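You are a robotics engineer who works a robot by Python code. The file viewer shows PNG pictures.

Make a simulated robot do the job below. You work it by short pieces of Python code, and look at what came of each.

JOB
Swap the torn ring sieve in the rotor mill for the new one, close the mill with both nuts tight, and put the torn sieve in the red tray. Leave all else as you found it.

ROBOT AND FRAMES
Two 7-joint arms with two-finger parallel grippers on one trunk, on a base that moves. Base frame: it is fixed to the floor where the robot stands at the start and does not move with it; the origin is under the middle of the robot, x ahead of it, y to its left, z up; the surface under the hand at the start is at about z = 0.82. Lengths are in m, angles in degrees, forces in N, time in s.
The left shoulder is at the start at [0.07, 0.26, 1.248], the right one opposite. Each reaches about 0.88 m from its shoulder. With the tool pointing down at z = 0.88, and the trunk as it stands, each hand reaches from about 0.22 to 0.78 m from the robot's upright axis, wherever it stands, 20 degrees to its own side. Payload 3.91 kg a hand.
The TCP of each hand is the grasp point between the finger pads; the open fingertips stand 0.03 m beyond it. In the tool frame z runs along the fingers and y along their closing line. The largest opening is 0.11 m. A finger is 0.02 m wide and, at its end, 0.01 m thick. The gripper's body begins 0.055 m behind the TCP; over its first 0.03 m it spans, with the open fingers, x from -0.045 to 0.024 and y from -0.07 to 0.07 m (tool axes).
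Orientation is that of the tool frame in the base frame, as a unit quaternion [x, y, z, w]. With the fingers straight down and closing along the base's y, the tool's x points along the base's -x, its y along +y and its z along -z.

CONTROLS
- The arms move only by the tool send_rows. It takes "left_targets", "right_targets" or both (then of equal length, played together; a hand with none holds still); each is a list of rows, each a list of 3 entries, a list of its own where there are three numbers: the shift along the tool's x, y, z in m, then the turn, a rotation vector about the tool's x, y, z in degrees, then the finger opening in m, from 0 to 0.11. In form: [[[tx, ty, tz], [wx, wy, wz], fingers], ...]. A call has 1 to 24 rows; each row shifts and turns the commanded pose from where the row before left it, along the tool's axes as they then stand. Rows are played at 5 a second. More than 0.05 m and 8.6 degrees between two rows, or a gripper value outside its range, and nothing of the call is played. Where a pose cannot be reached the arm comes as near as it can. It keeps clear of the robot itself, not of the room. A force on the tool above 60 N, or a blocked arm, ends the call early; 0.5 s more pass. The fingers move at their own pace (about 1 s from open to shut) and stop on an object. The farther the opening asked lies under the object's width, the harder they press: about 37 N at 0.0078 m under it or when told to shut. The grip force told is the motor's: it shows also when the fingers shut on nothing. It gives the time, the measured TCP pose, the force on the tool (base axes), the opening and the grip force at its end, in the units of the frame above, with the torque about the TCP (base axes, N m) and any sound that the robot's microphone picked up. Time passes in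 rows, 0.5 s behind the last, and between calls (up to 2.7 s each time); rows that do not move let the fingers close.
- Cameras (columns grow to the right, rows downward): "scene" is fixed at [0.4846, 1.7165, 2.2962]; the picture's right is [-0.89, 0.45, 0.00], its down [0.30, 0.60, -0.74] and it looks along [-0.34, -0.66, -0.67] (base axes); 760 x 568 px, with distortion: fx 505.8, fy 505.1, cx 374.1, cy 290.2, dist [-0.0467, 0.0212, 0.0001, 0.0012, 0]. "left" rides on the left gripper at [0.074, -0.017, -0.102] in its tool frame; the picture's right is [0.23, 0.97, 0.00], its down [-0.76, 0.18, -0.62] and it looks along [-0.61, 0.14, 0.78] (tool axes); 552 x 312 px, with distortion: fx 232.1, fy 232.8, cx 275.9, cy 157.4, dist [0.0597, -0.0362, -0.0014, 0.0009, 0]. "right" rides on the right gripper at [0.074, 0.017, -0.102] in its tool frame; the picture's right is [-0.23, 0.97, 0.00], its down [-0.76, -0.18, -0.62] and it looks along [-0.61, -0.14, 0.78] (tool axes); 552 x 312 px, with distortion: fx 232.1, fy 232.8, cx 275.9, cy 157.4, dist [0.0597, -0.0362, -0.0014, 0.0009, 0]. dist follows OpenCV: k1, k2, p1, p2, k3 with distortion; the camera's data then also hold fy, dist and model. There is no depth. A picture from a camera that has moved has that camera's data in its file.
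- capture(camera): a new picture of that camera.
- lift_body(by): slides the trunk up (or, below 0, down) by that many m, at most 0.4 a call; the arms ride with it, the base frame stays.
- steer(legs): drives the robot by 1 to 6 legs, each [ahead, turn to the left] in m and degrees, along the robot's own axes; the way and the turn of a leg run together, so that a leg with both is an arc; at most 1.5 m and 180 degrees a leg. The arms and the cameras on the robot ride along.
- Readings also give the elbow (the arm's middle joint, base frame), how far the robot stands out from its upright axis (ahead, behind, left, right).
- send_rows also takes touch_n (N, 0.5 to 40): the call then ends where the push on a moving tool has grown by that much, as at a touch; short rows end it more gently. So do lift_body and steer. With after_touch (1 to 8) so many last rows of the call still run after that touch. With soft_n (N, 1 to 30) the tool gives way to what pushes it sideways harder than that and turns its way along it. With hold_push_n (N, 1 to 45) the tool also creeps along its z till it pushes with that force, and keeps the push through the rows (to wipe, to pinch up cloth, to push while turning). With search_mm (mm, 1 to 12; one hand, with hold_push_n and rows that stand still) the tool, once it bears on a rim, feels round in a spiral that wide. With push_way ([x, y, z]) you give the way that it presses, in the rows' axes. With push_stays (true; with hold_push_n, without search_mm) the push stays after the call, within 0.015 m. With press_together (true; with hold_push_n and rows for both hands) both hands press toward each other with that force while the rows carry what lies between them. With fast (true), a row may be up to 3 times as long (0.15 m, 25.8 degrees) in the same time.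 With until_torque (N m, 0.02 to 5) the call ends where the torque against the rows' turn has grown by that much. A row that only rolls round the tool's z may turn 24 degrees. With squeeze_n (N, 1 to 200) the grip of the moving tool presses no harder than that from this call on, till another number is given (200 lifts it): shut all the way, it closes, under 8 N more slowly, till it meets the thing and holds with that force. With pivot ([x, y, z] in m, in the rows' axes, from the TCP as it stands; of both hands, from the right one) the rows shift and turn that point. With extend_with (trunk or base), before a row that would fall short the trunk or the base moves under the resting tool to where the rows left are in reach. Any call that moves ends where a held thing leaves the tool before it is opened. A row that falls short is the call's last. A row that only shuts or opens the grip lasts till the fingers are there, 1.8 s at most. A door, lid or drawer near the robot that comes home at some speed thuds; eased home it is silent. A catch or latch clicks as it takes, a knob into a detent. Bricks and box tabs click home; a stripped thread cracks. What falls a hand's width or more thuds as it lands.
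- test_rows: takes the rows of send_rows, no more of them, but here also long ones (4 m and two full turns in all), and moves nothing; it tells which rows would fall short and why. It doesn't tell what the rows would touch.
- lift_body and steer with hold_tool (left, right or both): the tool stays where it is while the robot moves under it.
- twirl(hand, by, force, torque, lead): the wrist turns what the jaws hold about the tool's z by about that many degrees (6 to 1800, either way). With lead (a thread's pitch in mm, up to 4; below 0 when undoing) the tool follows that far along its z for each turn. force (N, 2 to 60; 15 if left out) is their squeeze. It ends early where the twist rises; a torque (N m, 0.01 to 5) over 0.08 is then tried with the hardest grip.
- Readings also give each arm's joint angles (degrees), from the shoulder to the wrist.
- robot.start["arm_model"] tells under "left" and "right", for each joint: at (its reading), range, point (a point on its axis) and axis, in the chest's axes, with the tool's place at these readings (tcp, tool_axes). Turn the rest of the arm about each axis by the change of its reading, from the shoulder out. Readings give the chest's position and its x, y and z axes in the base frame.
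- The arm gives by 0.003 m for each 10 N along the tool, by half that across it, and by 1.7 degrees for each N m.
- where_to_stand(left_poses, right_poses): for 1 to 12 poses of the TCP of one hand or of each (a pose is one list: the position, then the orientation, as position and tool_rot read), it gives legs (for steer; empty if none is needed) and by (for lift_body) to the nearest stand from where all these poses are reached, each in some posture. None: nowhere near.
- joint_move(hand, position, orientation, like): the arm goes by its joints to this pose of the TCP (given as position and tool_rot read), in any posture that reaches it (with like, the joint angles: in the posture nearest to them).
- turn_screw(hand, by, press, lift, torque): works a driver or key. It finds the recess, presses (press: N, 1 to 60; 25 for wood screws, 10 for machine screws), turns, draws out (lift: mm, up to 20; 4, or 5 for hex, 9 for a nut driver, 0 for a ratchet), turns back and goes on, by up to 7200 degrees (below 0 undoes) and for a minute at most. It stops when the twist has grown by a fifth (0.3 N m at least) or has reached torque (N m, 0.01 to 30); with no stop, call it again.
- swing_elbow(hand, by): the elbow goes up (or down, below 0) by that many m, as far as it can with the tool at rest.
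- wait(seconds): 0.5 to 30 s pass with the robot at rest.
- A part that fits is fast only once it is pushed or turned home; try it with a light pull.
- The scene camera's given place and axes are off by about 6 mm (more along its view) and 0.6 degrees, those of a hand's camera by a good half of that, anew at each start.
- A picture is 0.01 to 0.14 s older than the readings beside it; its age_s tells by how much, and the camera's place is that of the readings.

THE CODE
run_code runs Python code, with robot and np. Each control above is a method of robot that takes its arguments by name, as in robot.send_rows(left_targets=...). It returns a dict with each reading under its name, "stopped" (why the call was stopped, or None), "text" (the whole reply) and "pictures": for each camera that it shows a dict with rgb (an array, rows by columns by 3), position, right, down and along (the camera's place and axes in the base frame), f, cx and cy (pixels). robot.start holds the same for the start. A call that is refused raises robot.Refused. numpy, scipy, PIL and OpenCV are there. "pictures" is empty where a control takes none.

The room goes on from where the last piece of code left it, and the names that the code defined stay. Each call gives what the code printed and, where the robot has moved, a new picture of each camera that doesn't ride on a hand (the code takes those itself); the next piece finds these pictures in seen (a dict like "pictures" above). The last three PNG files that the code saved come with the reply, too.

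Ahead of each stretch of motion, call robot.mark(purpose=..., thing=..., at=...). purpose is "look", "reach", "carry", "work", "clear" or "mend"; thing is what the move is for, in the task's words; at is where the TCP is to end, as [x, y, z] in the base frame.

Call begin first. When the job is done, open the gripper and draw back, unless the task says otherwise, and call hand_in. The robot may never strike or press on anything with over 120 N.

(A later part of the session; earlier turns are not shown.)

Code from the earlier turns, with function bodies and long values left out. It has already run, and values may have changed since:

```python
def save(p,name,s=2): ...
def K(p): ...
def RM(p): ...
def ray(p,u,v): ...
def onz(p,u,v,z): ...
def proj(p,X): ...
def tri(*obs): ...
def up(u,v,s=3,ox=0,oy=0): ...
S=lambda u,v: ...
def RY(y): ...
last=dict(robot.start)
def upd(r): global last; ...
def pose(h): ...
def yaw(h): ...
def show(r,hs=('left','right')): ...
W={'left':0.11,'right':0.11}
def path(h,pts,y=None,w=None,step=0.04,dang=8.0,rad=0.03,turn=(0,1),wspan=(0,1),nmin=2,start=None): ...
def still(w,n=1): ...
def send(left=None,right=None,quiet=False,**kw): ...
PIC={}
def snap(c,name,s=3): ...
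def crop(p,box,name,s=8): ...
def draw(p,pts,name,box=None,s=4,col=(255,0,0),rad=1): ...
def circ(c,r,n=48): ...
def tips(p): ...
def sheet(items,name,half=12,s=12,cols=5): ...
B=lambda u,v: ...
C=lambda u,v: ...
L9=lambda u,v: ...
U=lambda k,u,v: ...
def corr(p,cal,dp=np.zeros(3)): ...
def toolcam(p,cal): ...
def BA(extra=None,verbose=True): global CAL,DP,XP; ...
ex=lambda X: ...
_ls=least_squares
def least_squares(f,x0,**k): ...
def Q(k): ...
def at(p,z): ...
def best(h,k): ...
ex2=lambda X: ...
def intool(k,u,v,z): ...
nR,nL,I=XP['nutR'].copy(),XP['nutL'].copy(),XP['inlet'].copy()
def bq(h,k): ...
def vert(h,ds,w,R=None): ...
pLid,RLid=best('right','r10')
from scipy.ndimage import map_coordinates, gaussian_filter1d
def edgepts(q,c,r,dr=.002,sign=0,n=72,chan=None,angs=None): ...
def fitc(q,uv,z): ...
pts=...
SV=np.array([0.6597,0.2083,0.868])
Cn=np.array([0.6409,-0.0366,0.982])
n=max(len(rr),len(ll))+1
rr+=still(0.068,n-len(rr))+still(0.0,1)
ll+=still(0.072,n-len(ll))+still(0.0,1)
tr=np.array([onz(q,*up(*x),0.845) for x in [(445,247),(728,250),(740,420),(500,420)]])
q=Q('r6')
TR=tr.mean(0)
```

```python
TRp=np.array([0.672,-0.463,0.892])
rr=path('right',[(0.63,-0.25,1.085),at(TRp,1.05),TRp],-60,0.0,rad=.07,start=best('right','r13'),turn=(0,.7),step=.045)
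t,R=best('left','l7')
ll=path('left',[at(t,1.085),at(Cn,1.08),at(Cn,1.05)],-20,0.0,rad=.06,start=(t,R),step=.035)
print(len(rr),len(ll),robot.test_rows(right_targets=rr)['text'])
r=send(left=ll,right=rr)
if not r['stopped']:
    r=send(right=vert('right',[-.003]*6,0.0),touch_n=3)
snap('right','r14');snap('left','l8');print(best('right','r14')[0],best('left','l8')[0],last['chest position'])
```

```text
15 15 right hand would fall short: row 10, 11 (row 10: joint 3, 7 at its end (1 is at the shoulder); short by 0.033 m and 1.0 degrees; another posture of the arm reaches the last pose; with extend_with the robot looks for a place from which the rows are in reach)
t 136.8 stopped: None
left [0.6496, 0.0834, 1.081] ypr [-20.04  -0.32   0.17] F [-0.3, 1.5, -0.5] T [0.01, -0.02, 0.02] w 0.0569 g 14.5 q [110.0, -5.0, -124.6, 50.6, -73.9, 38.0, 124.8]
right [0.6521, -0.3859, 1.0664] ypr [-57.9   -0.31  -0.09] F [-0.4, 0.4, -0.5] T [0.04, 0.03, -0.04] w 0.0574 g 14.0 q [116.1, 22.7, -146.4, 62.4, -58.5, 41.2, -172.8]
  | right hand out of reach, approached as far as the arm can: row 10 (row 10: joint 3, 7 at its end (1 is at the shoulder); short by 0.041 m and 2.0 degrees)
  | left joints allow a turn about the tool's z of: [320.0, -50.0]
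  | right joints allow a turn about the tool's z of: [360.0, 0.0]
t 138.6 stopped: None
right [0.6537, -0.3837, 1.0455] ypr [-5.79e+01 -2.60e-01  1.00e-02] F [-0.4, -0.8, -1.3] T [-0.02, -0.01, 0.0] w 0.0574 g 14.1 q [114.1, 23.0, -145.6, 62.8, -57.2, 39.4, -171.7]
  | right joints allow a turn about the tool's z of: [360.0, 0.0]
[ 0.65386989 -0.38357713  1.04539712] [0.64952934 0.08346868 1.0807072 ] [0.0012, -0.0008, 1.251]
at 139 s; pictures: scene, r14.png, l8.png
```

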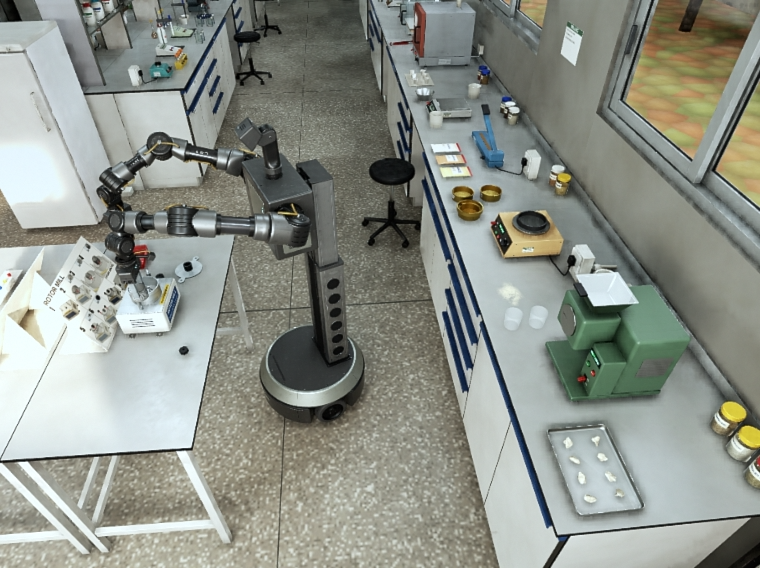

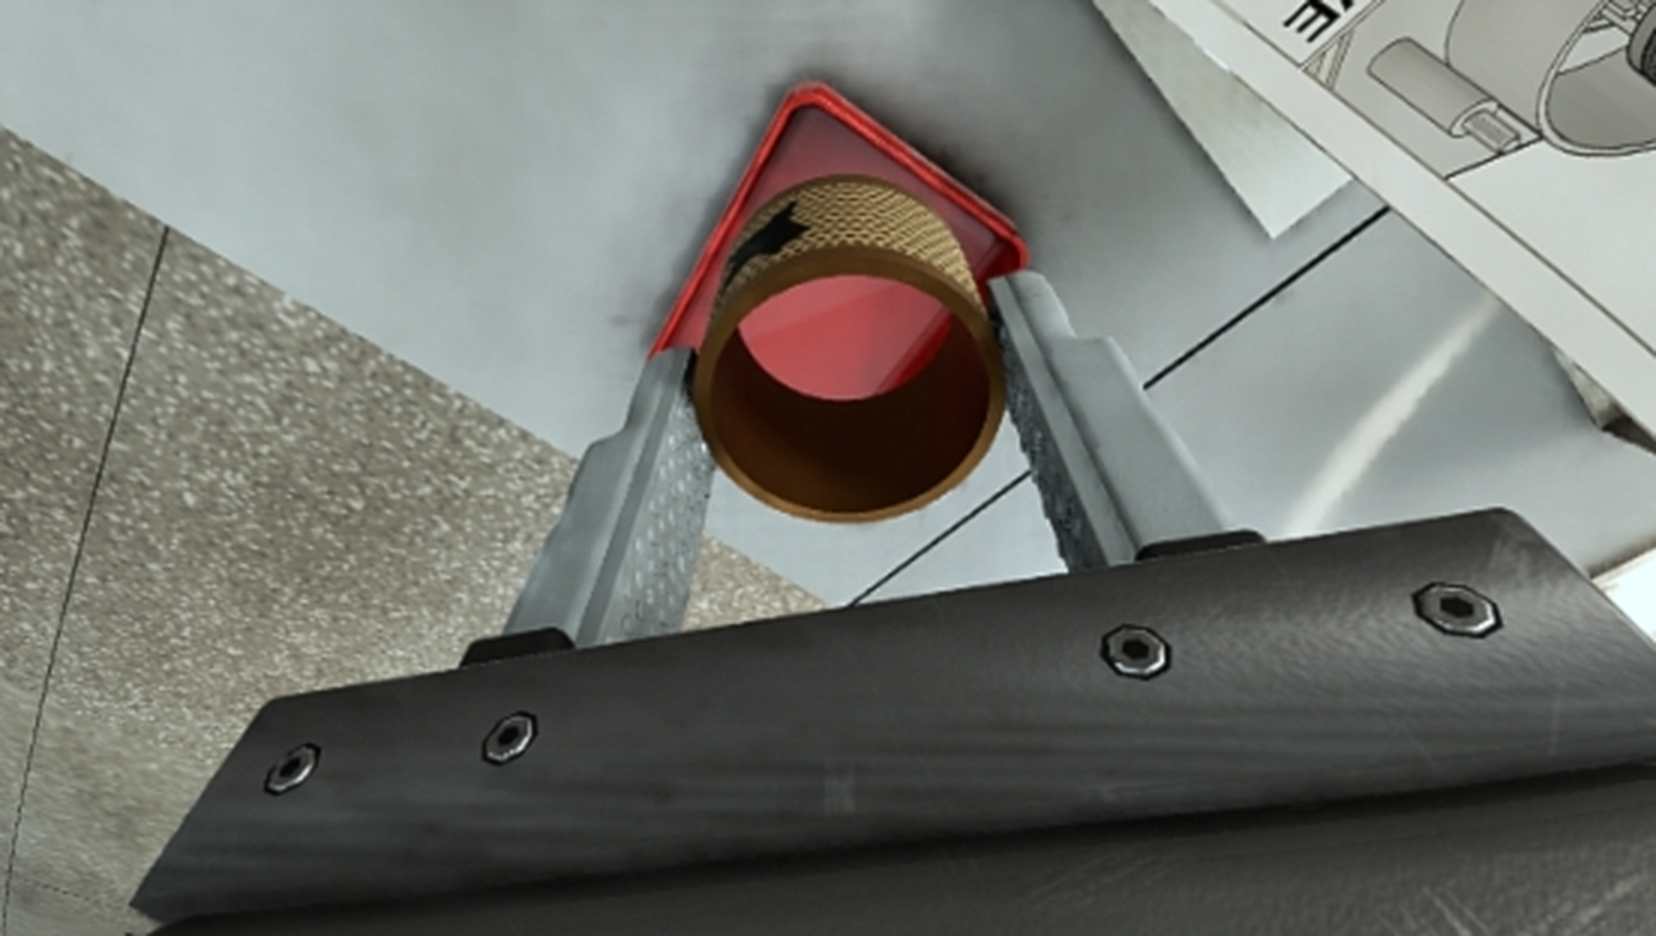

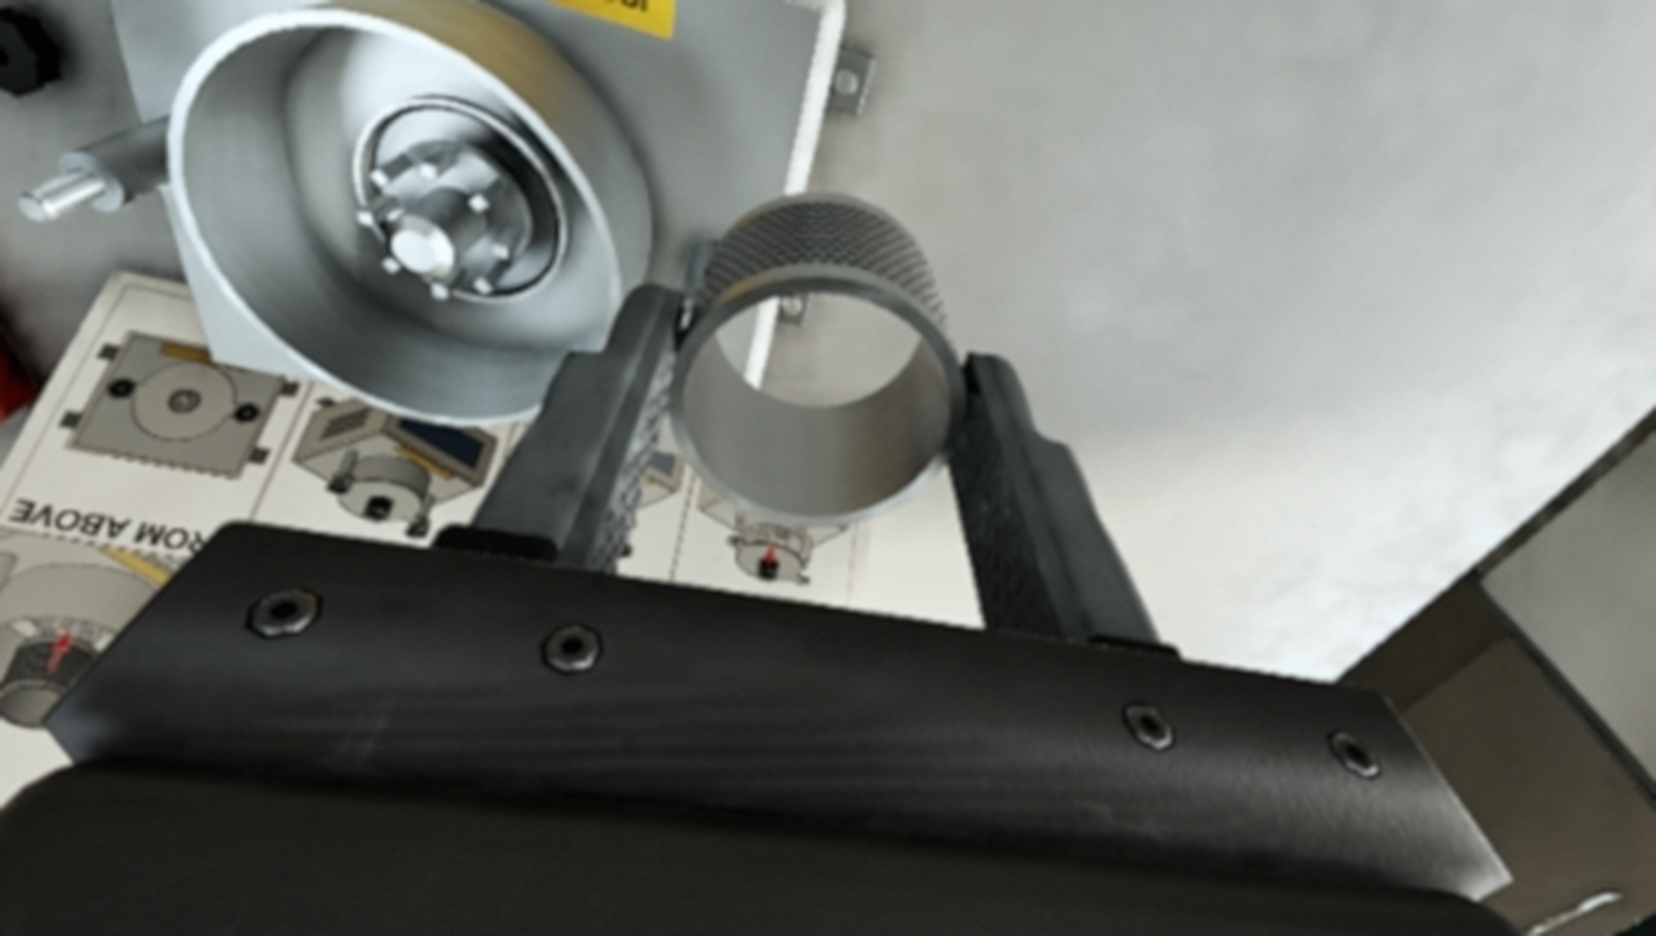

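```python
def ok(**k):
    t=robot.test_rows(**k)['text']; print(t); return t.startswith('every row')
def reached(r): return not r['stopped'] and 'out of reach' not in r['text']
TRp=np.array([0.668,-0.458,0.892])
rr=path('right',[at(TRp,0.97),TRp],-82,0.0,rad=.04,start=best('right','r14'),turn=(0,.5),step=.035)
ll=path('left',[at(Cn,1.08),at(Cn,1.05)],-20,0.0,rad=.03,start=best('left','l8'),step=.03)
if ok(right_targets=rr) and ok(left_targets=ll):
    r=send(left=ll,right=rr)
    if reached(r):
        r=send(right=vert('right',[-.003]*6,0.0),touch_n=3)
    snap('right','r15');snap('left','l9');print(best('right','r15')[0],best('left','l9')[0],last['chest position'])
```

```text
every row is in reach
left hand would fall short: row 6 (row 6: the arm would meet the robot's body; short by 0.008 m and 0.0 degrees; another posture of the arm reaches the last pose; with extend_with the robot looks for a place from which the rows are in reach)
at 139 s; pictures: scene
```

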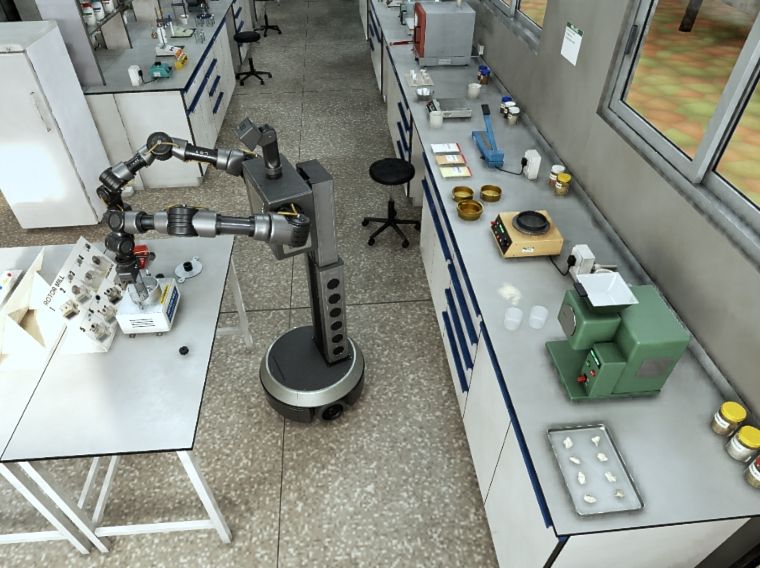

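```python
for y in (-20,-50,-112):
  for zz,st in ((1.08,.02),(1.068,.03),(1.068,.018)):
    rows=path('left',[at(Cn,zz),at(Cn,1.045)],y,0.0,rad=.03,start=best('left','l8'),step=st)
    rows+= [[[0,0,.009],[0,0,0],0.0]]*6
    print(y,zz,st,len(rows),robot.test_rows(left_targets=rows)['text'])
qq=RY(-20).as_quat().tolist()
print(robot.where_to_stand(left_poses=[[*Cn[:2],z,*qq] for z in (1.08,1.04,0.99)])['text'])
```

```text
-20 1.08 0.02 15 left hand would fall short: row 7 (row 7: the arm would meet the robot's body; short by 0.012 m and 0.0 degrees; another posture of the arm reaches the last pose; with extend_with the robot looks for a place from which the rows are in reach)
-20 1.068 0.03 13 left hand would fall short: row 6 (row 6: the arm would meet the robot's body; short by 0.005 m and 0.0 degrees; another posture of the arm reaches the last pose; with extend_with the robot looks for a place from which the rows are in reach)
-20 1.068 0.018 16 every row is in reach
-50 1.08 0.02 15 left hand would fall short: row 7 (row 7: the arm would meet the robot's body; short by 0.012 m and 3.0 degrees; another posture of the arm reaches the last pose; with extend_with the robot looks for a place from which the rows are in reach)
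-50 1.068 0.03 13 left hand would fall short: row 6 (row 6: the arm would meet the robot's body; short by 0.005 m and 1.0 degrees; another posture of the arm reaches the last pose; with extend_with the robot looks for a place from which the rows are in reach)
-50 1.068 0.018 16 every row is in reach
-112 1.08 0.02 20 left hand would fall short: row 12 (row 12: the arm would meet the robot's body; short by 0.012 m and 7.0 degrees; another posture of the arm reaches the last pose; with extend_with the robot looks for a place from which the rows are in reach)
-112 1.068 0.03 20 every row is in reach
-112 1.068 0.018 20 every row is in reach
legs: [[0.0, -45.0], [0.1061, 0.0], [0.0, 45.0]]
by: 0.0
at 139 s; pictures: scene
```

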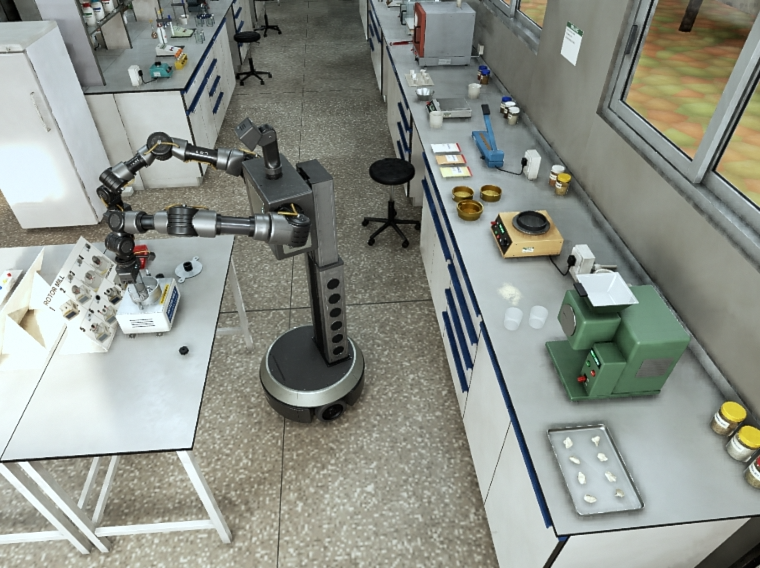

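```python
print('leg',onz(Q('s0'),249,347,0),onz(Q('s0'),232,262,0.7))
robot.mark(purpose='carry',thing='torn ring sieve',at=[0.668,-0.458,0.882])
r=upd(robot.steer(legs=[[0.06,-3]],hold_tool='left')); show(r); print(r['robot x, y, heading'],r['chest position'])
snap('right','r15');snap('left','l9');
```

```text
leg [ 0.25147251 -0.45735112  0.        ] [ 0.2383185  -0.39585807  0.7       ]
t 140.8 stopped: None
left [0.6483, 0.0839, 1.081] ypr [-20.17  -0.25  -0.07] F [-0.8, -0.1, -0.3] T [0.02, -0.02, 0.01] w 0.0569 g 13.6 q [111.5, 10.1, -111.4, 80.1, -76.3, 23.8, 141.8]
right [0.6913, -0.4176, 1.0466] ypr [-60.83  -0.12  -0.2 ] F [0.9, 0.0, 0.0] T [0.01, 0.0, 0.03] w 0.0574 g 14.0 q [114.1, 22.8, -145.7, 62.6, -57.2, 39.7, -171.8]
[0.058, -0.0015, -3.4] [0.0593, -0.0009, 1.252]
at 141 s; pictures: scene, r15.png, l9.png
```

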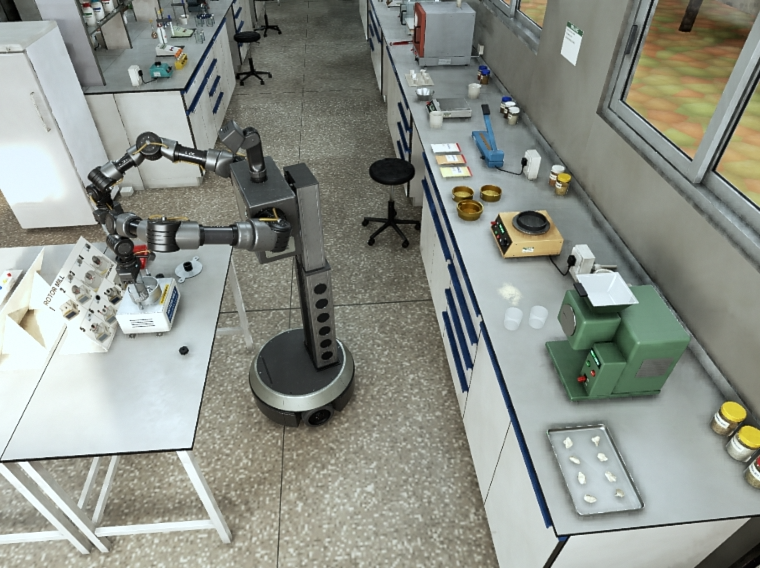

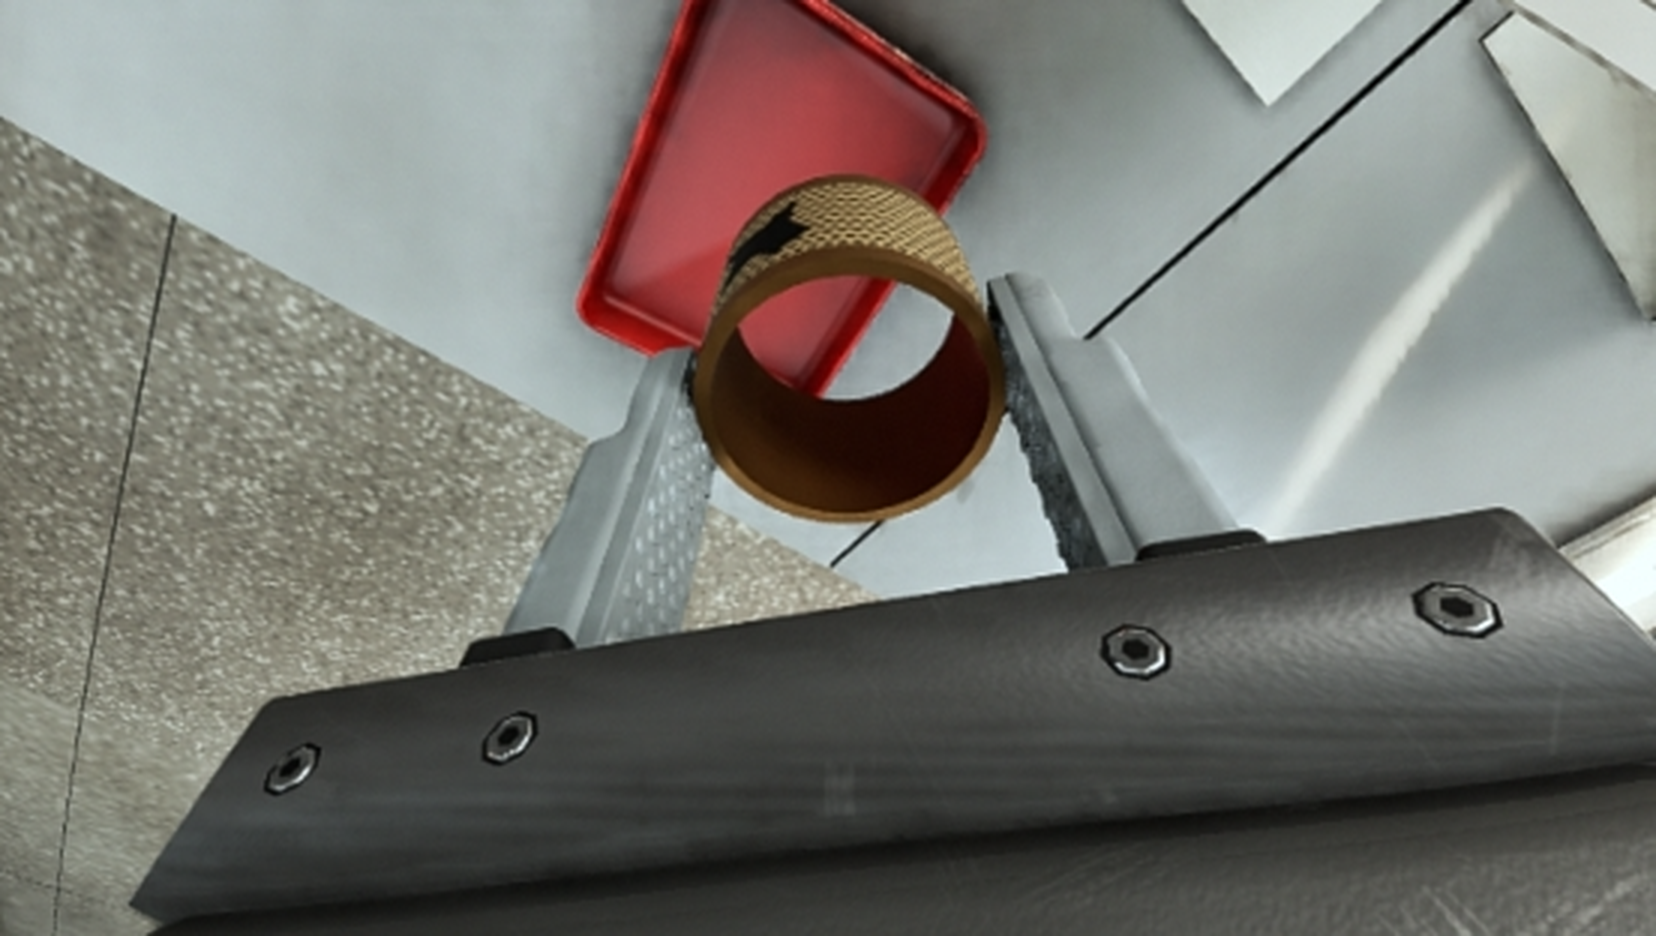

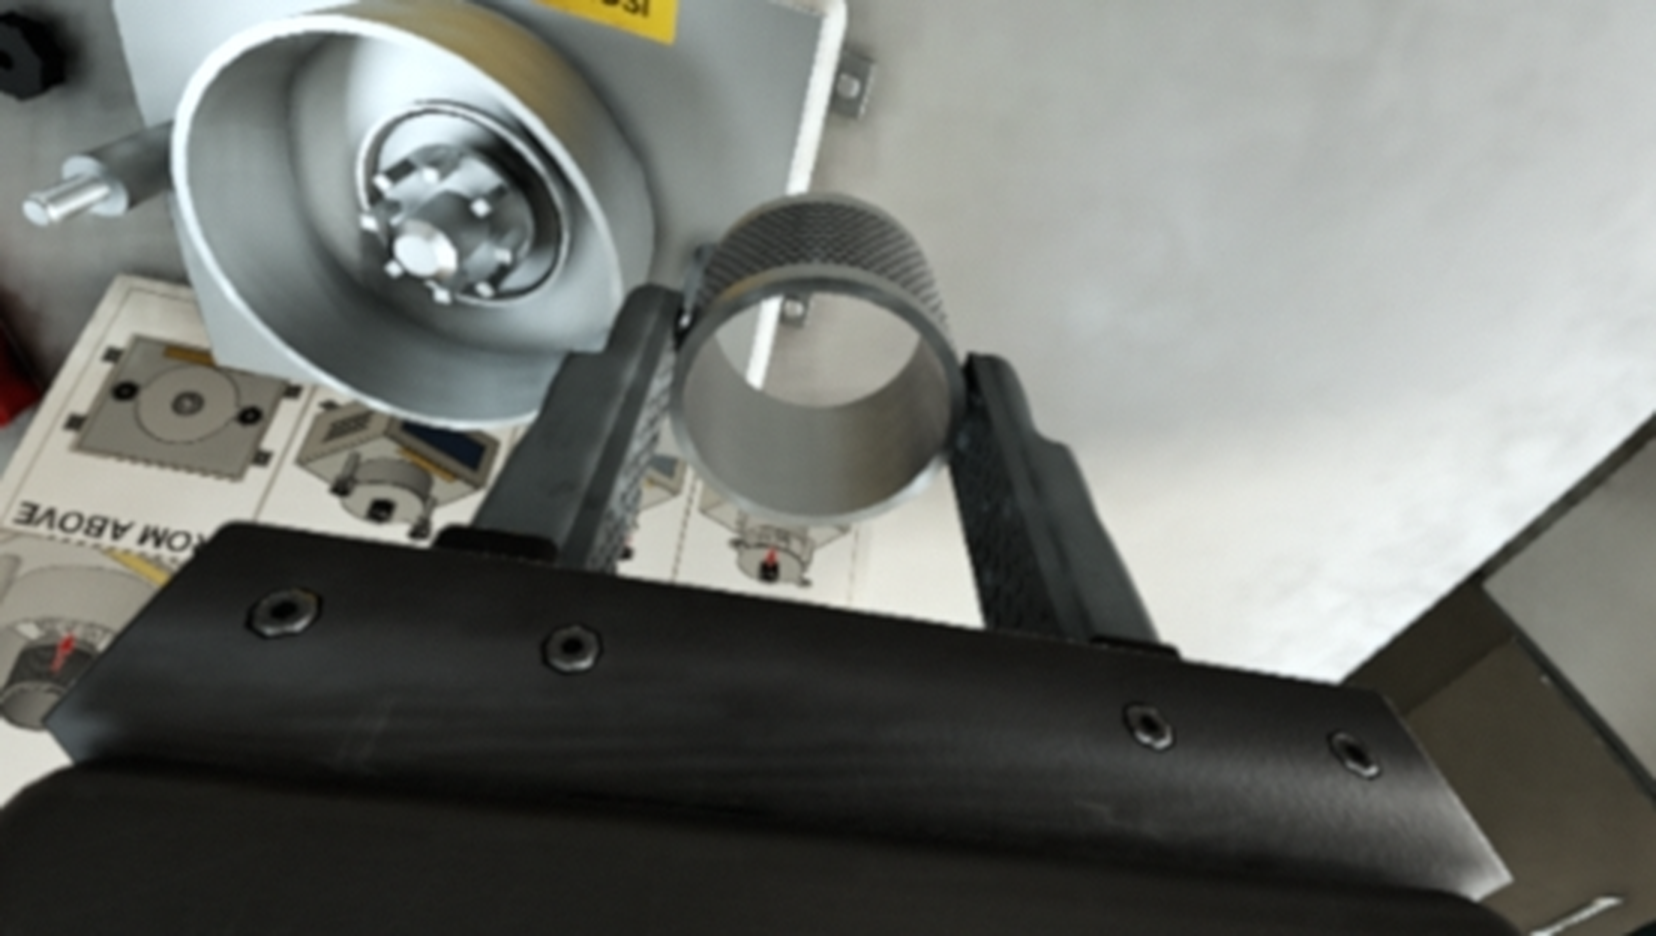

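```python
tc=toolcam(PIC['l9'],CAL)
uv=edgepts(tc,[0,0,.011],.0252,.002,0,angs=np.r_[-50:50:5,140:220:5])
for z in (.010,.011,.012): print(z,fitc(toolcam(PIC['l7'],CAL),edgepts(toolcam(PIC['l7'],CAL),[0,0,.011],.0252,.002,1),z))
TRp=np.array([0.674,-0.461,0.891])
rr=path('right',[at(TRp,0.96),TRp],-78,0.0,rad=.04,start=best('right','r15'),turn=(0,.5),step=.035)
ll=path('left',[at(Cn,1.08),at(Cn,1.048)],-20,0.0,rad=.03,start=best('left','l9'),step=.03)
if ok(right_targets=rr) and ok(left_targets=ll):
    r=send(left=ll,right=rr)
    if reached(r):
        r=send(right=vert('right',[-.003]*6,0.0),touch_n=3)
    snap('right','r16');snap('left','l10');print(best('right','r16')[0],best('left','l10')[0],last['chest position'])
```

```text
0.01 (array([0.0007, 0.0004, 0.0255]), 0.46, 55)
0.011 (array([0.    , 0.0005, 0.0258]), 0.46, 55)
0.012 (array([-0.0006,  0.0007,  0.026 ]), 0.46, 55)
every row is in reach
every row is in reach
t 142.7 stopped: None
left [0.641, -0.0371, 1.0484] ypr [-20.17  -0.25  -0.07] F [0.4, 0.1, -0.7] T [0.03, 0.04, 0.01] w 0.0569 g 14.2 q [109.6, -8.1, -117.7, 66.4, -69.1, 29.8, 148.1]
right [0.6733, -0.4605, 0.8897] ypr [-7.791e+01  5.000e-02  2.500e-01] F [-0.1, 0.4, -0.8] T [0.02, 0.02, 0.03] w 0.0574 g 14.2 q [95.5, 28.9, -138.0, 56.3, -52.1, 27.6, -160.3]
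  | left joints allow a turn about the tool's z of: [340.0, -30.0]
  | right joints allow a turn about the tool's z of: [360.0, -10.0]
t 144.2 stopped: stopped in row 5 (right hand): the force on the tool changed by as much as was asked; the commanded pose now lies on the row's line, as far along as the tool got
right [0.6728, -0.4593, 0.882] ypr [-77.66   0.     0.  ] F [-0.1, 0.3, -0.3] T [-0.04, -0.01, 0.02] w 0.0574 g 14.0 q [94.5, 28.6, -138.0, 55.5, -51.5, 27.6, -160.2]
  | right joints allow a turn about the tool's z of: [360.0, -10.0]
  | stopped in row 5 (right hand): the force on the tool changed by as much as was asked; the commanded pose now lies on the row's line, as far along as the tool got
[ 0.67364477 -0.46021408  0.88194   ] [ 0.64099366 -0.03679717  1.04837818] [0.0607, -0.0025, 1.2502]
at 144 s; pictures: scene, r16.png, l10.png
```

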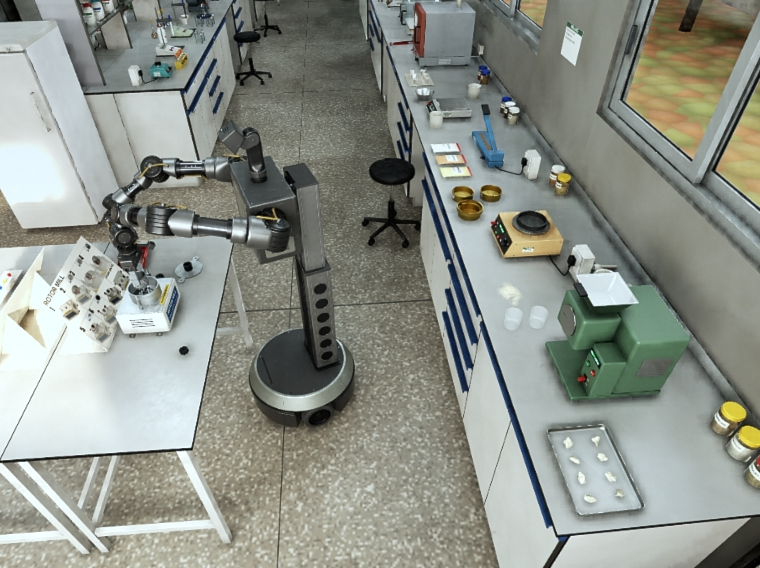

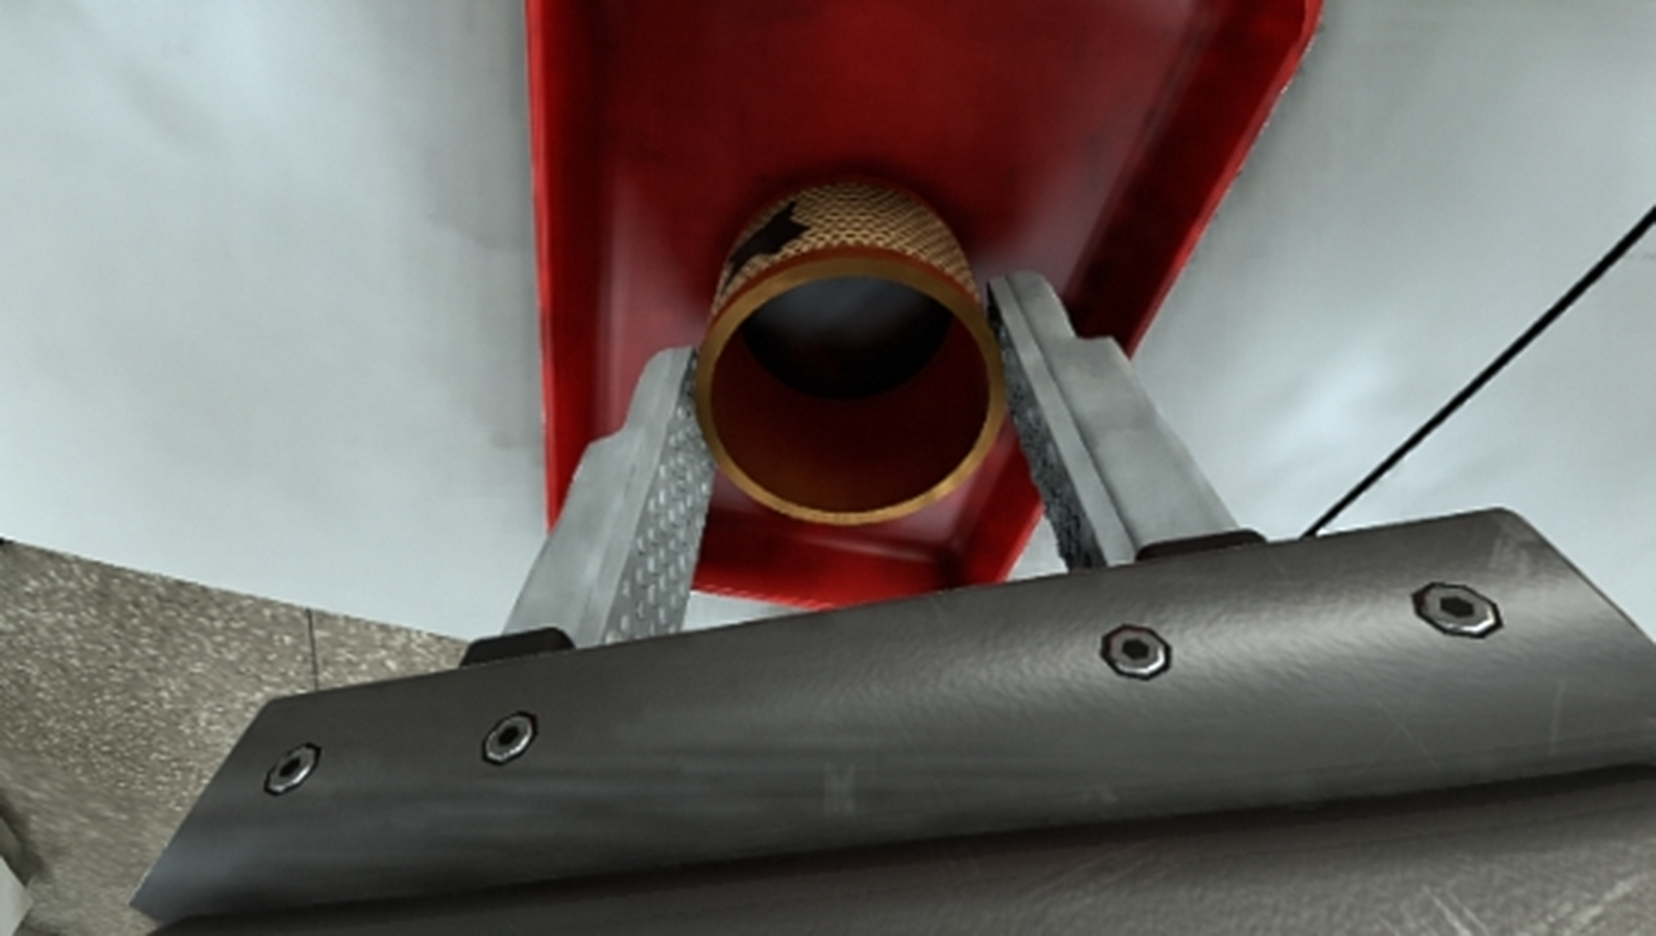

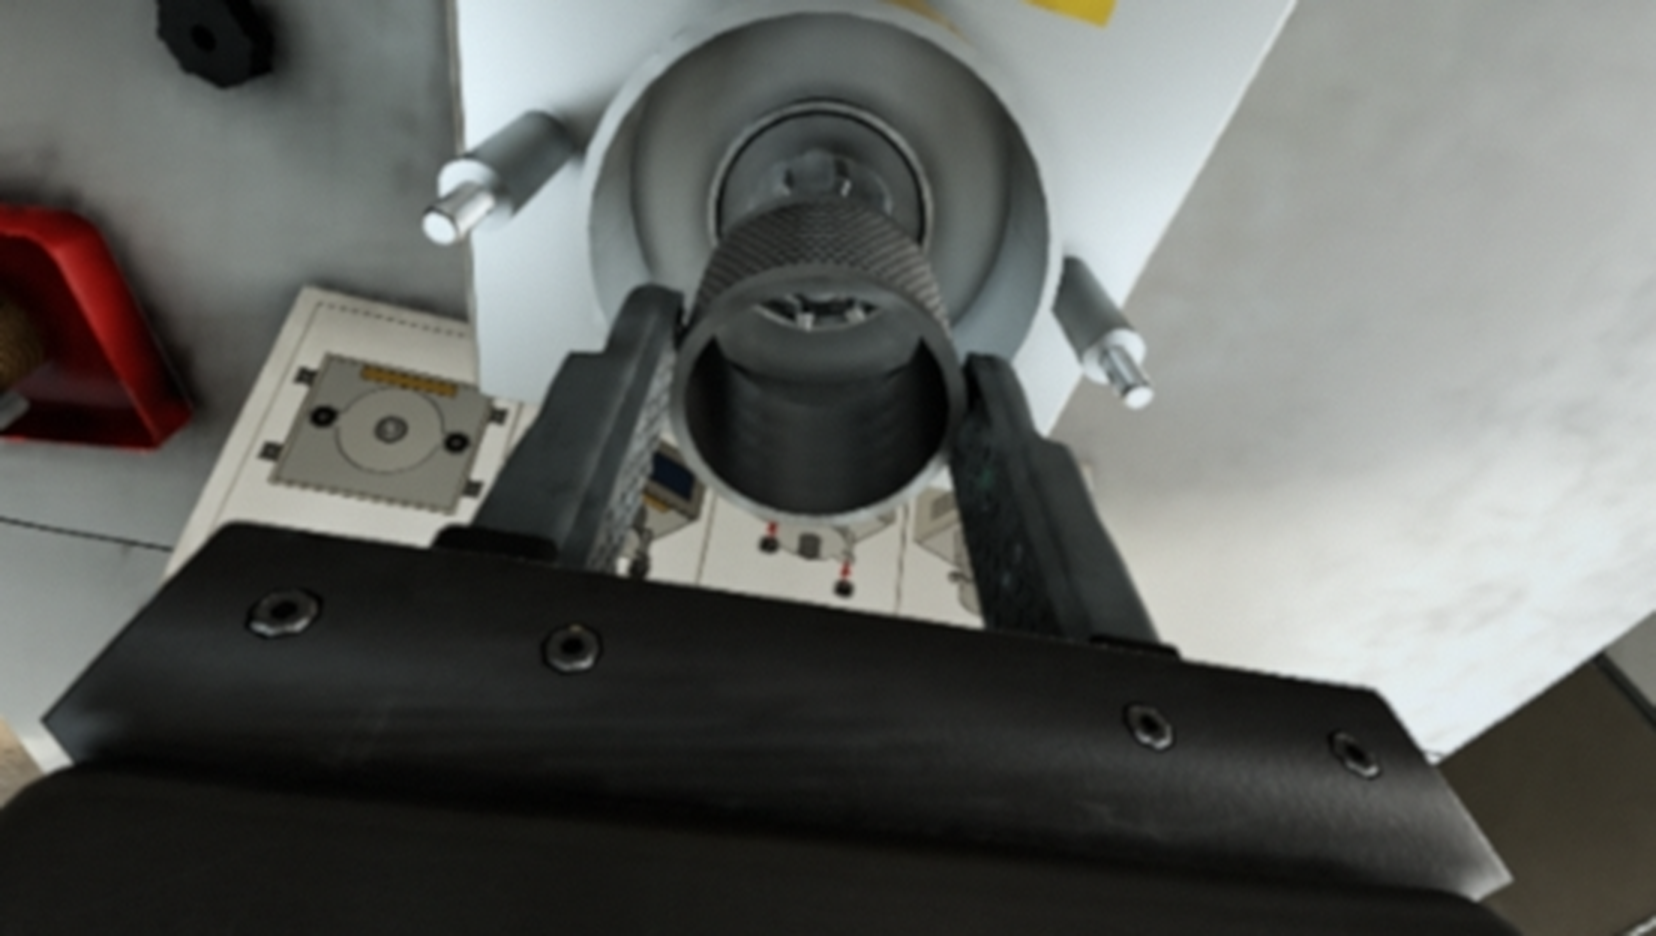

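```python
T=lambda *a: tri(*[(Q(k),*up(u,v)) for k,u,v in a])
sL=T(('r8',1315,165),('r11',1205,74),('r12',1433,203),('r13',1159,72),('l10',1139,397),('r7',1184,108))
sR=T(('r8',531,525),('r13',607,401),('l8',33,207),('l9',37,211),('l10',438,226))
print(sL,sR)
q=Q('l10')
for z in (1.002,1.003,1.004):
    a,b=onz(q,*up(1139,397),z),onz(q,*up(438,226),z); print(z,((a+b)/2).round(4),np.linalg.norm(a-b).round(4))
for z in (.940,.942,.944):
    print(z,fitc(q,edgepts(q,at(Cn,.942),.030,.002,1,angs=np.r_[65:255:5]),z),fitc(Q('l9'),edgepts(Q('l9'),at(Cn,.942),.030,.002,1),z),fitc(Q('r13'),edgepts(Q('r13'),at(Cn,.942),.030,.002,1,angs=np.r_[30:230:5]),z))
t,R=best('left','l10')
pts=np.vstack([t+R.apply(circ([0,0,.011],.0288)),t+R.apply(circ([0,0,.011],.0255)),t+R.apply(circ([0,0,.055],.0255)),t+R.apply(circ([0,0,.055],.0288)),circ(at(Cn,.942),.030)])
draw(q,pts,'a.png',(200,0,350,185),7)
```

```text
(array([0.6724, 0.0393, 1.0009]), [0.0006, 0.0004, 0.0003, 0.0005, 0.0003, 0.0007]) (array([ 0.6109, -0.1164,  0.9975]), [0.0008, 0.0005, 0.0006, 0.0004, 0.0005])
1.002 [ 0.6402 -0.0373  1.002 ] 0.1642
1.003 [ 0.6397 -0.0372  1.003 ] 0.1631
1.004 [ 0.6392 -0.0372  1.004 ] 0.162
0.94 (array([ 0.6408, -0.0373,  0.0312]), 0.06, 30) (array([ 0.6409, -0.0377,  0.0312]), 0.09, 69) (array([ 0.642 , -0.0375,  0.0315]), 0.05, 40)
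0.942 (array([ 0.6401, -0.0372,  0.0309]), 0.06, 30) (array([ 0.6403, -0.0367,  0.031 ]), 0.09, 69) (array([ 0.6416, -0.0371,  0.0312]), 0.05, 40)
0.944 (array([ 0.6394, -0.0371,  0.0306]), 0.06, 30) (array([ 0.6398, -0.0356,  0.0307]), 0.09, 69) (array([ 0.6412, -0.0366,  0.031 ]), 0.05, 40)
at 144 s; pictures: a.png
```

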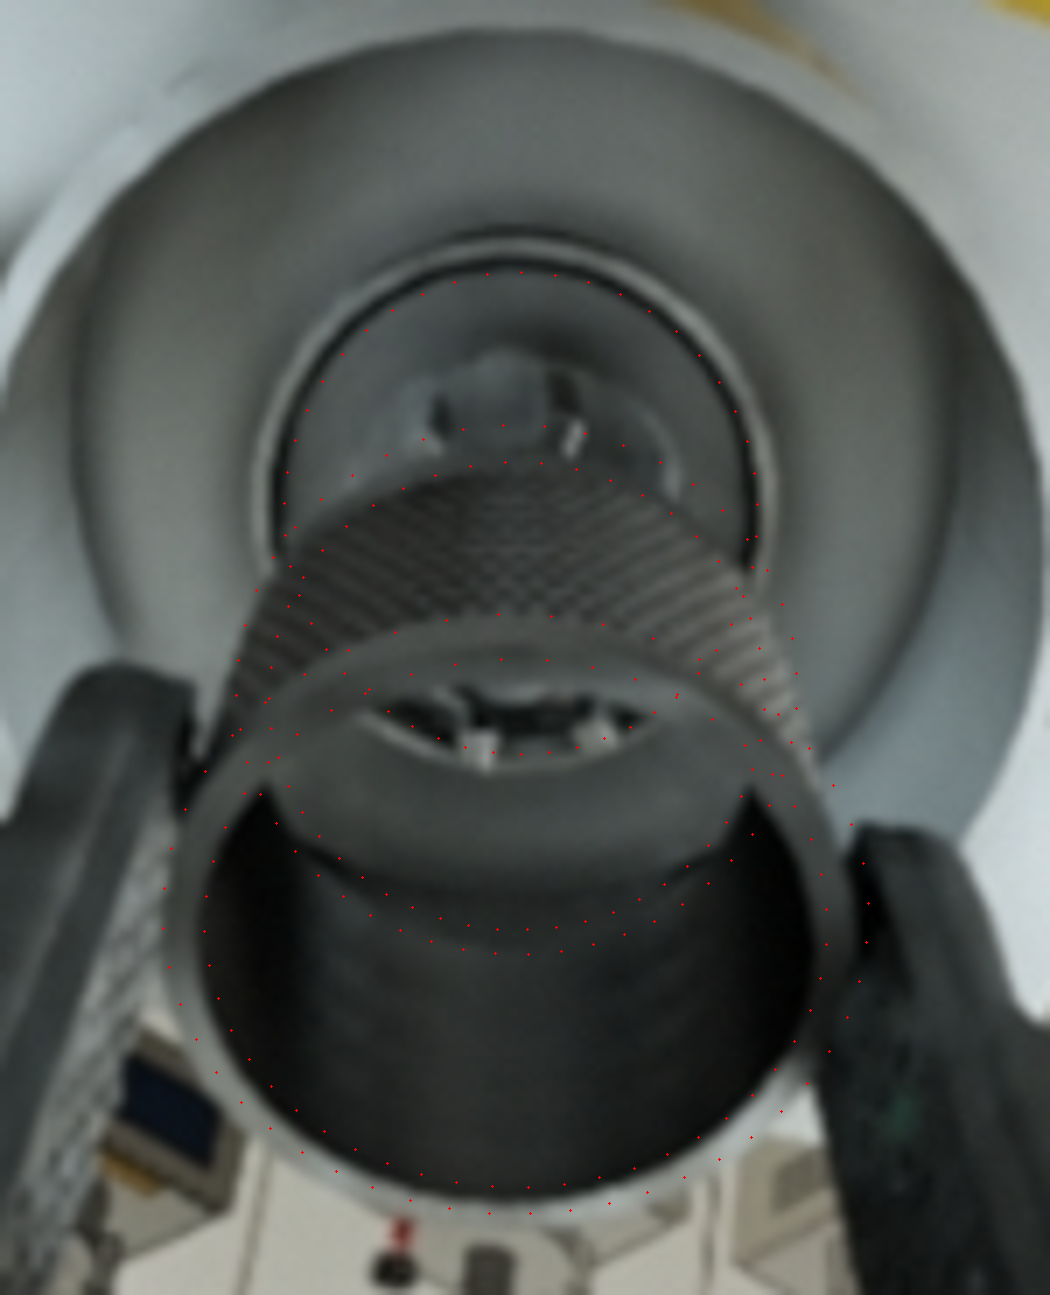

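```python
t,R=best('right','r16'); W['right']=0.076
rr=still(0.076,2)+path('right',[at(t,0.96),at(pLid,0.96),at(pLid,0.905)],-50,0.056,rad=.04,start=(t,R),turn=(.2,.9),wspan=(.3,1),step=.045)
tg=np.array([0.6402,-0.0371])
ll=still(0.0,2)+path('left',[at(tg,1.04),at(tg,1.005)],-20,0.0,rad=.01,start=best('left','l10'),step=.006)
robot.mark(purpose='carry',thing='new ring sieve',at=[tg[0],tg[1],0.993])
if ok(right_targets=rr) and ok(left_targets=ll):
    r=send(left=ll,right=rr)
    if reached(r):
        r=send(left=vert('left',[-.003]*7,0.0),touch_n=5)
    snap('right','r17');snap('left','l11');print(best('right','r17')[0],best('left','l11')[0],last['chest position'])
```

```text
every row is in reach
every row is in reach
t 147.6 stopped: None
left [0.6398, -0.0362, 1.0056] ypr [-20.17  -0.36  -0.05] F [0.5, 0.0, -0.3] T [-0.01, 0.0, 0.0] w 0.0569 g 13.9 q [105.1, -8.1, -118.3, 66.5, -67.2, 25.5, 148.9]
right [0.4479, -0.2662, 0.9045] ypr [-50.31   0.     0.  ] F [0.4, 0.4, -1.4] T [0.02, 0.0, -0.01] w 0.0558 g 0.0 q [99.5, 33.4, -125.0, 126.5, -61.0, -10.6, -134.9]
  | left joints allow a turn about the tool's z of: [340.0, -30.0]
  | right joints allow a turn about the tool's z of: [300.0, -30.0]
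t 148.9 stopped: stopped in row 4 (left hand): the force on the tool changed by as much as was asked; the commanded pose now lies on the row's line, as far along as the tool got
left [0.6399, -0.0375, 0.9997] ypr [-20.17  -0.25  -0.07] F [-0.4, 0.6, 0.8] T [-0.01, 0.05, -0.01] w 0.0569 g 14.0 q [104.3, -8.3, -118.6, 66.0, -67.0, 25.0, 148.7]
  | left joints allow a turn about the tool's z of: [340.0, -30.0]
  | stopped in row 4 (left hand): the force on the tool changed by as much as was asked; the commanded pose now lies on the row's line, as far along as the tool got
[ 0.44785785 -0.26782976  0.9043839 ] [ 0.64019366 -0.03805717  0.99885818] [0.0588, -0.002, 1.2495]
at 149 s; pictures: scene, r17.png, l11.png
```

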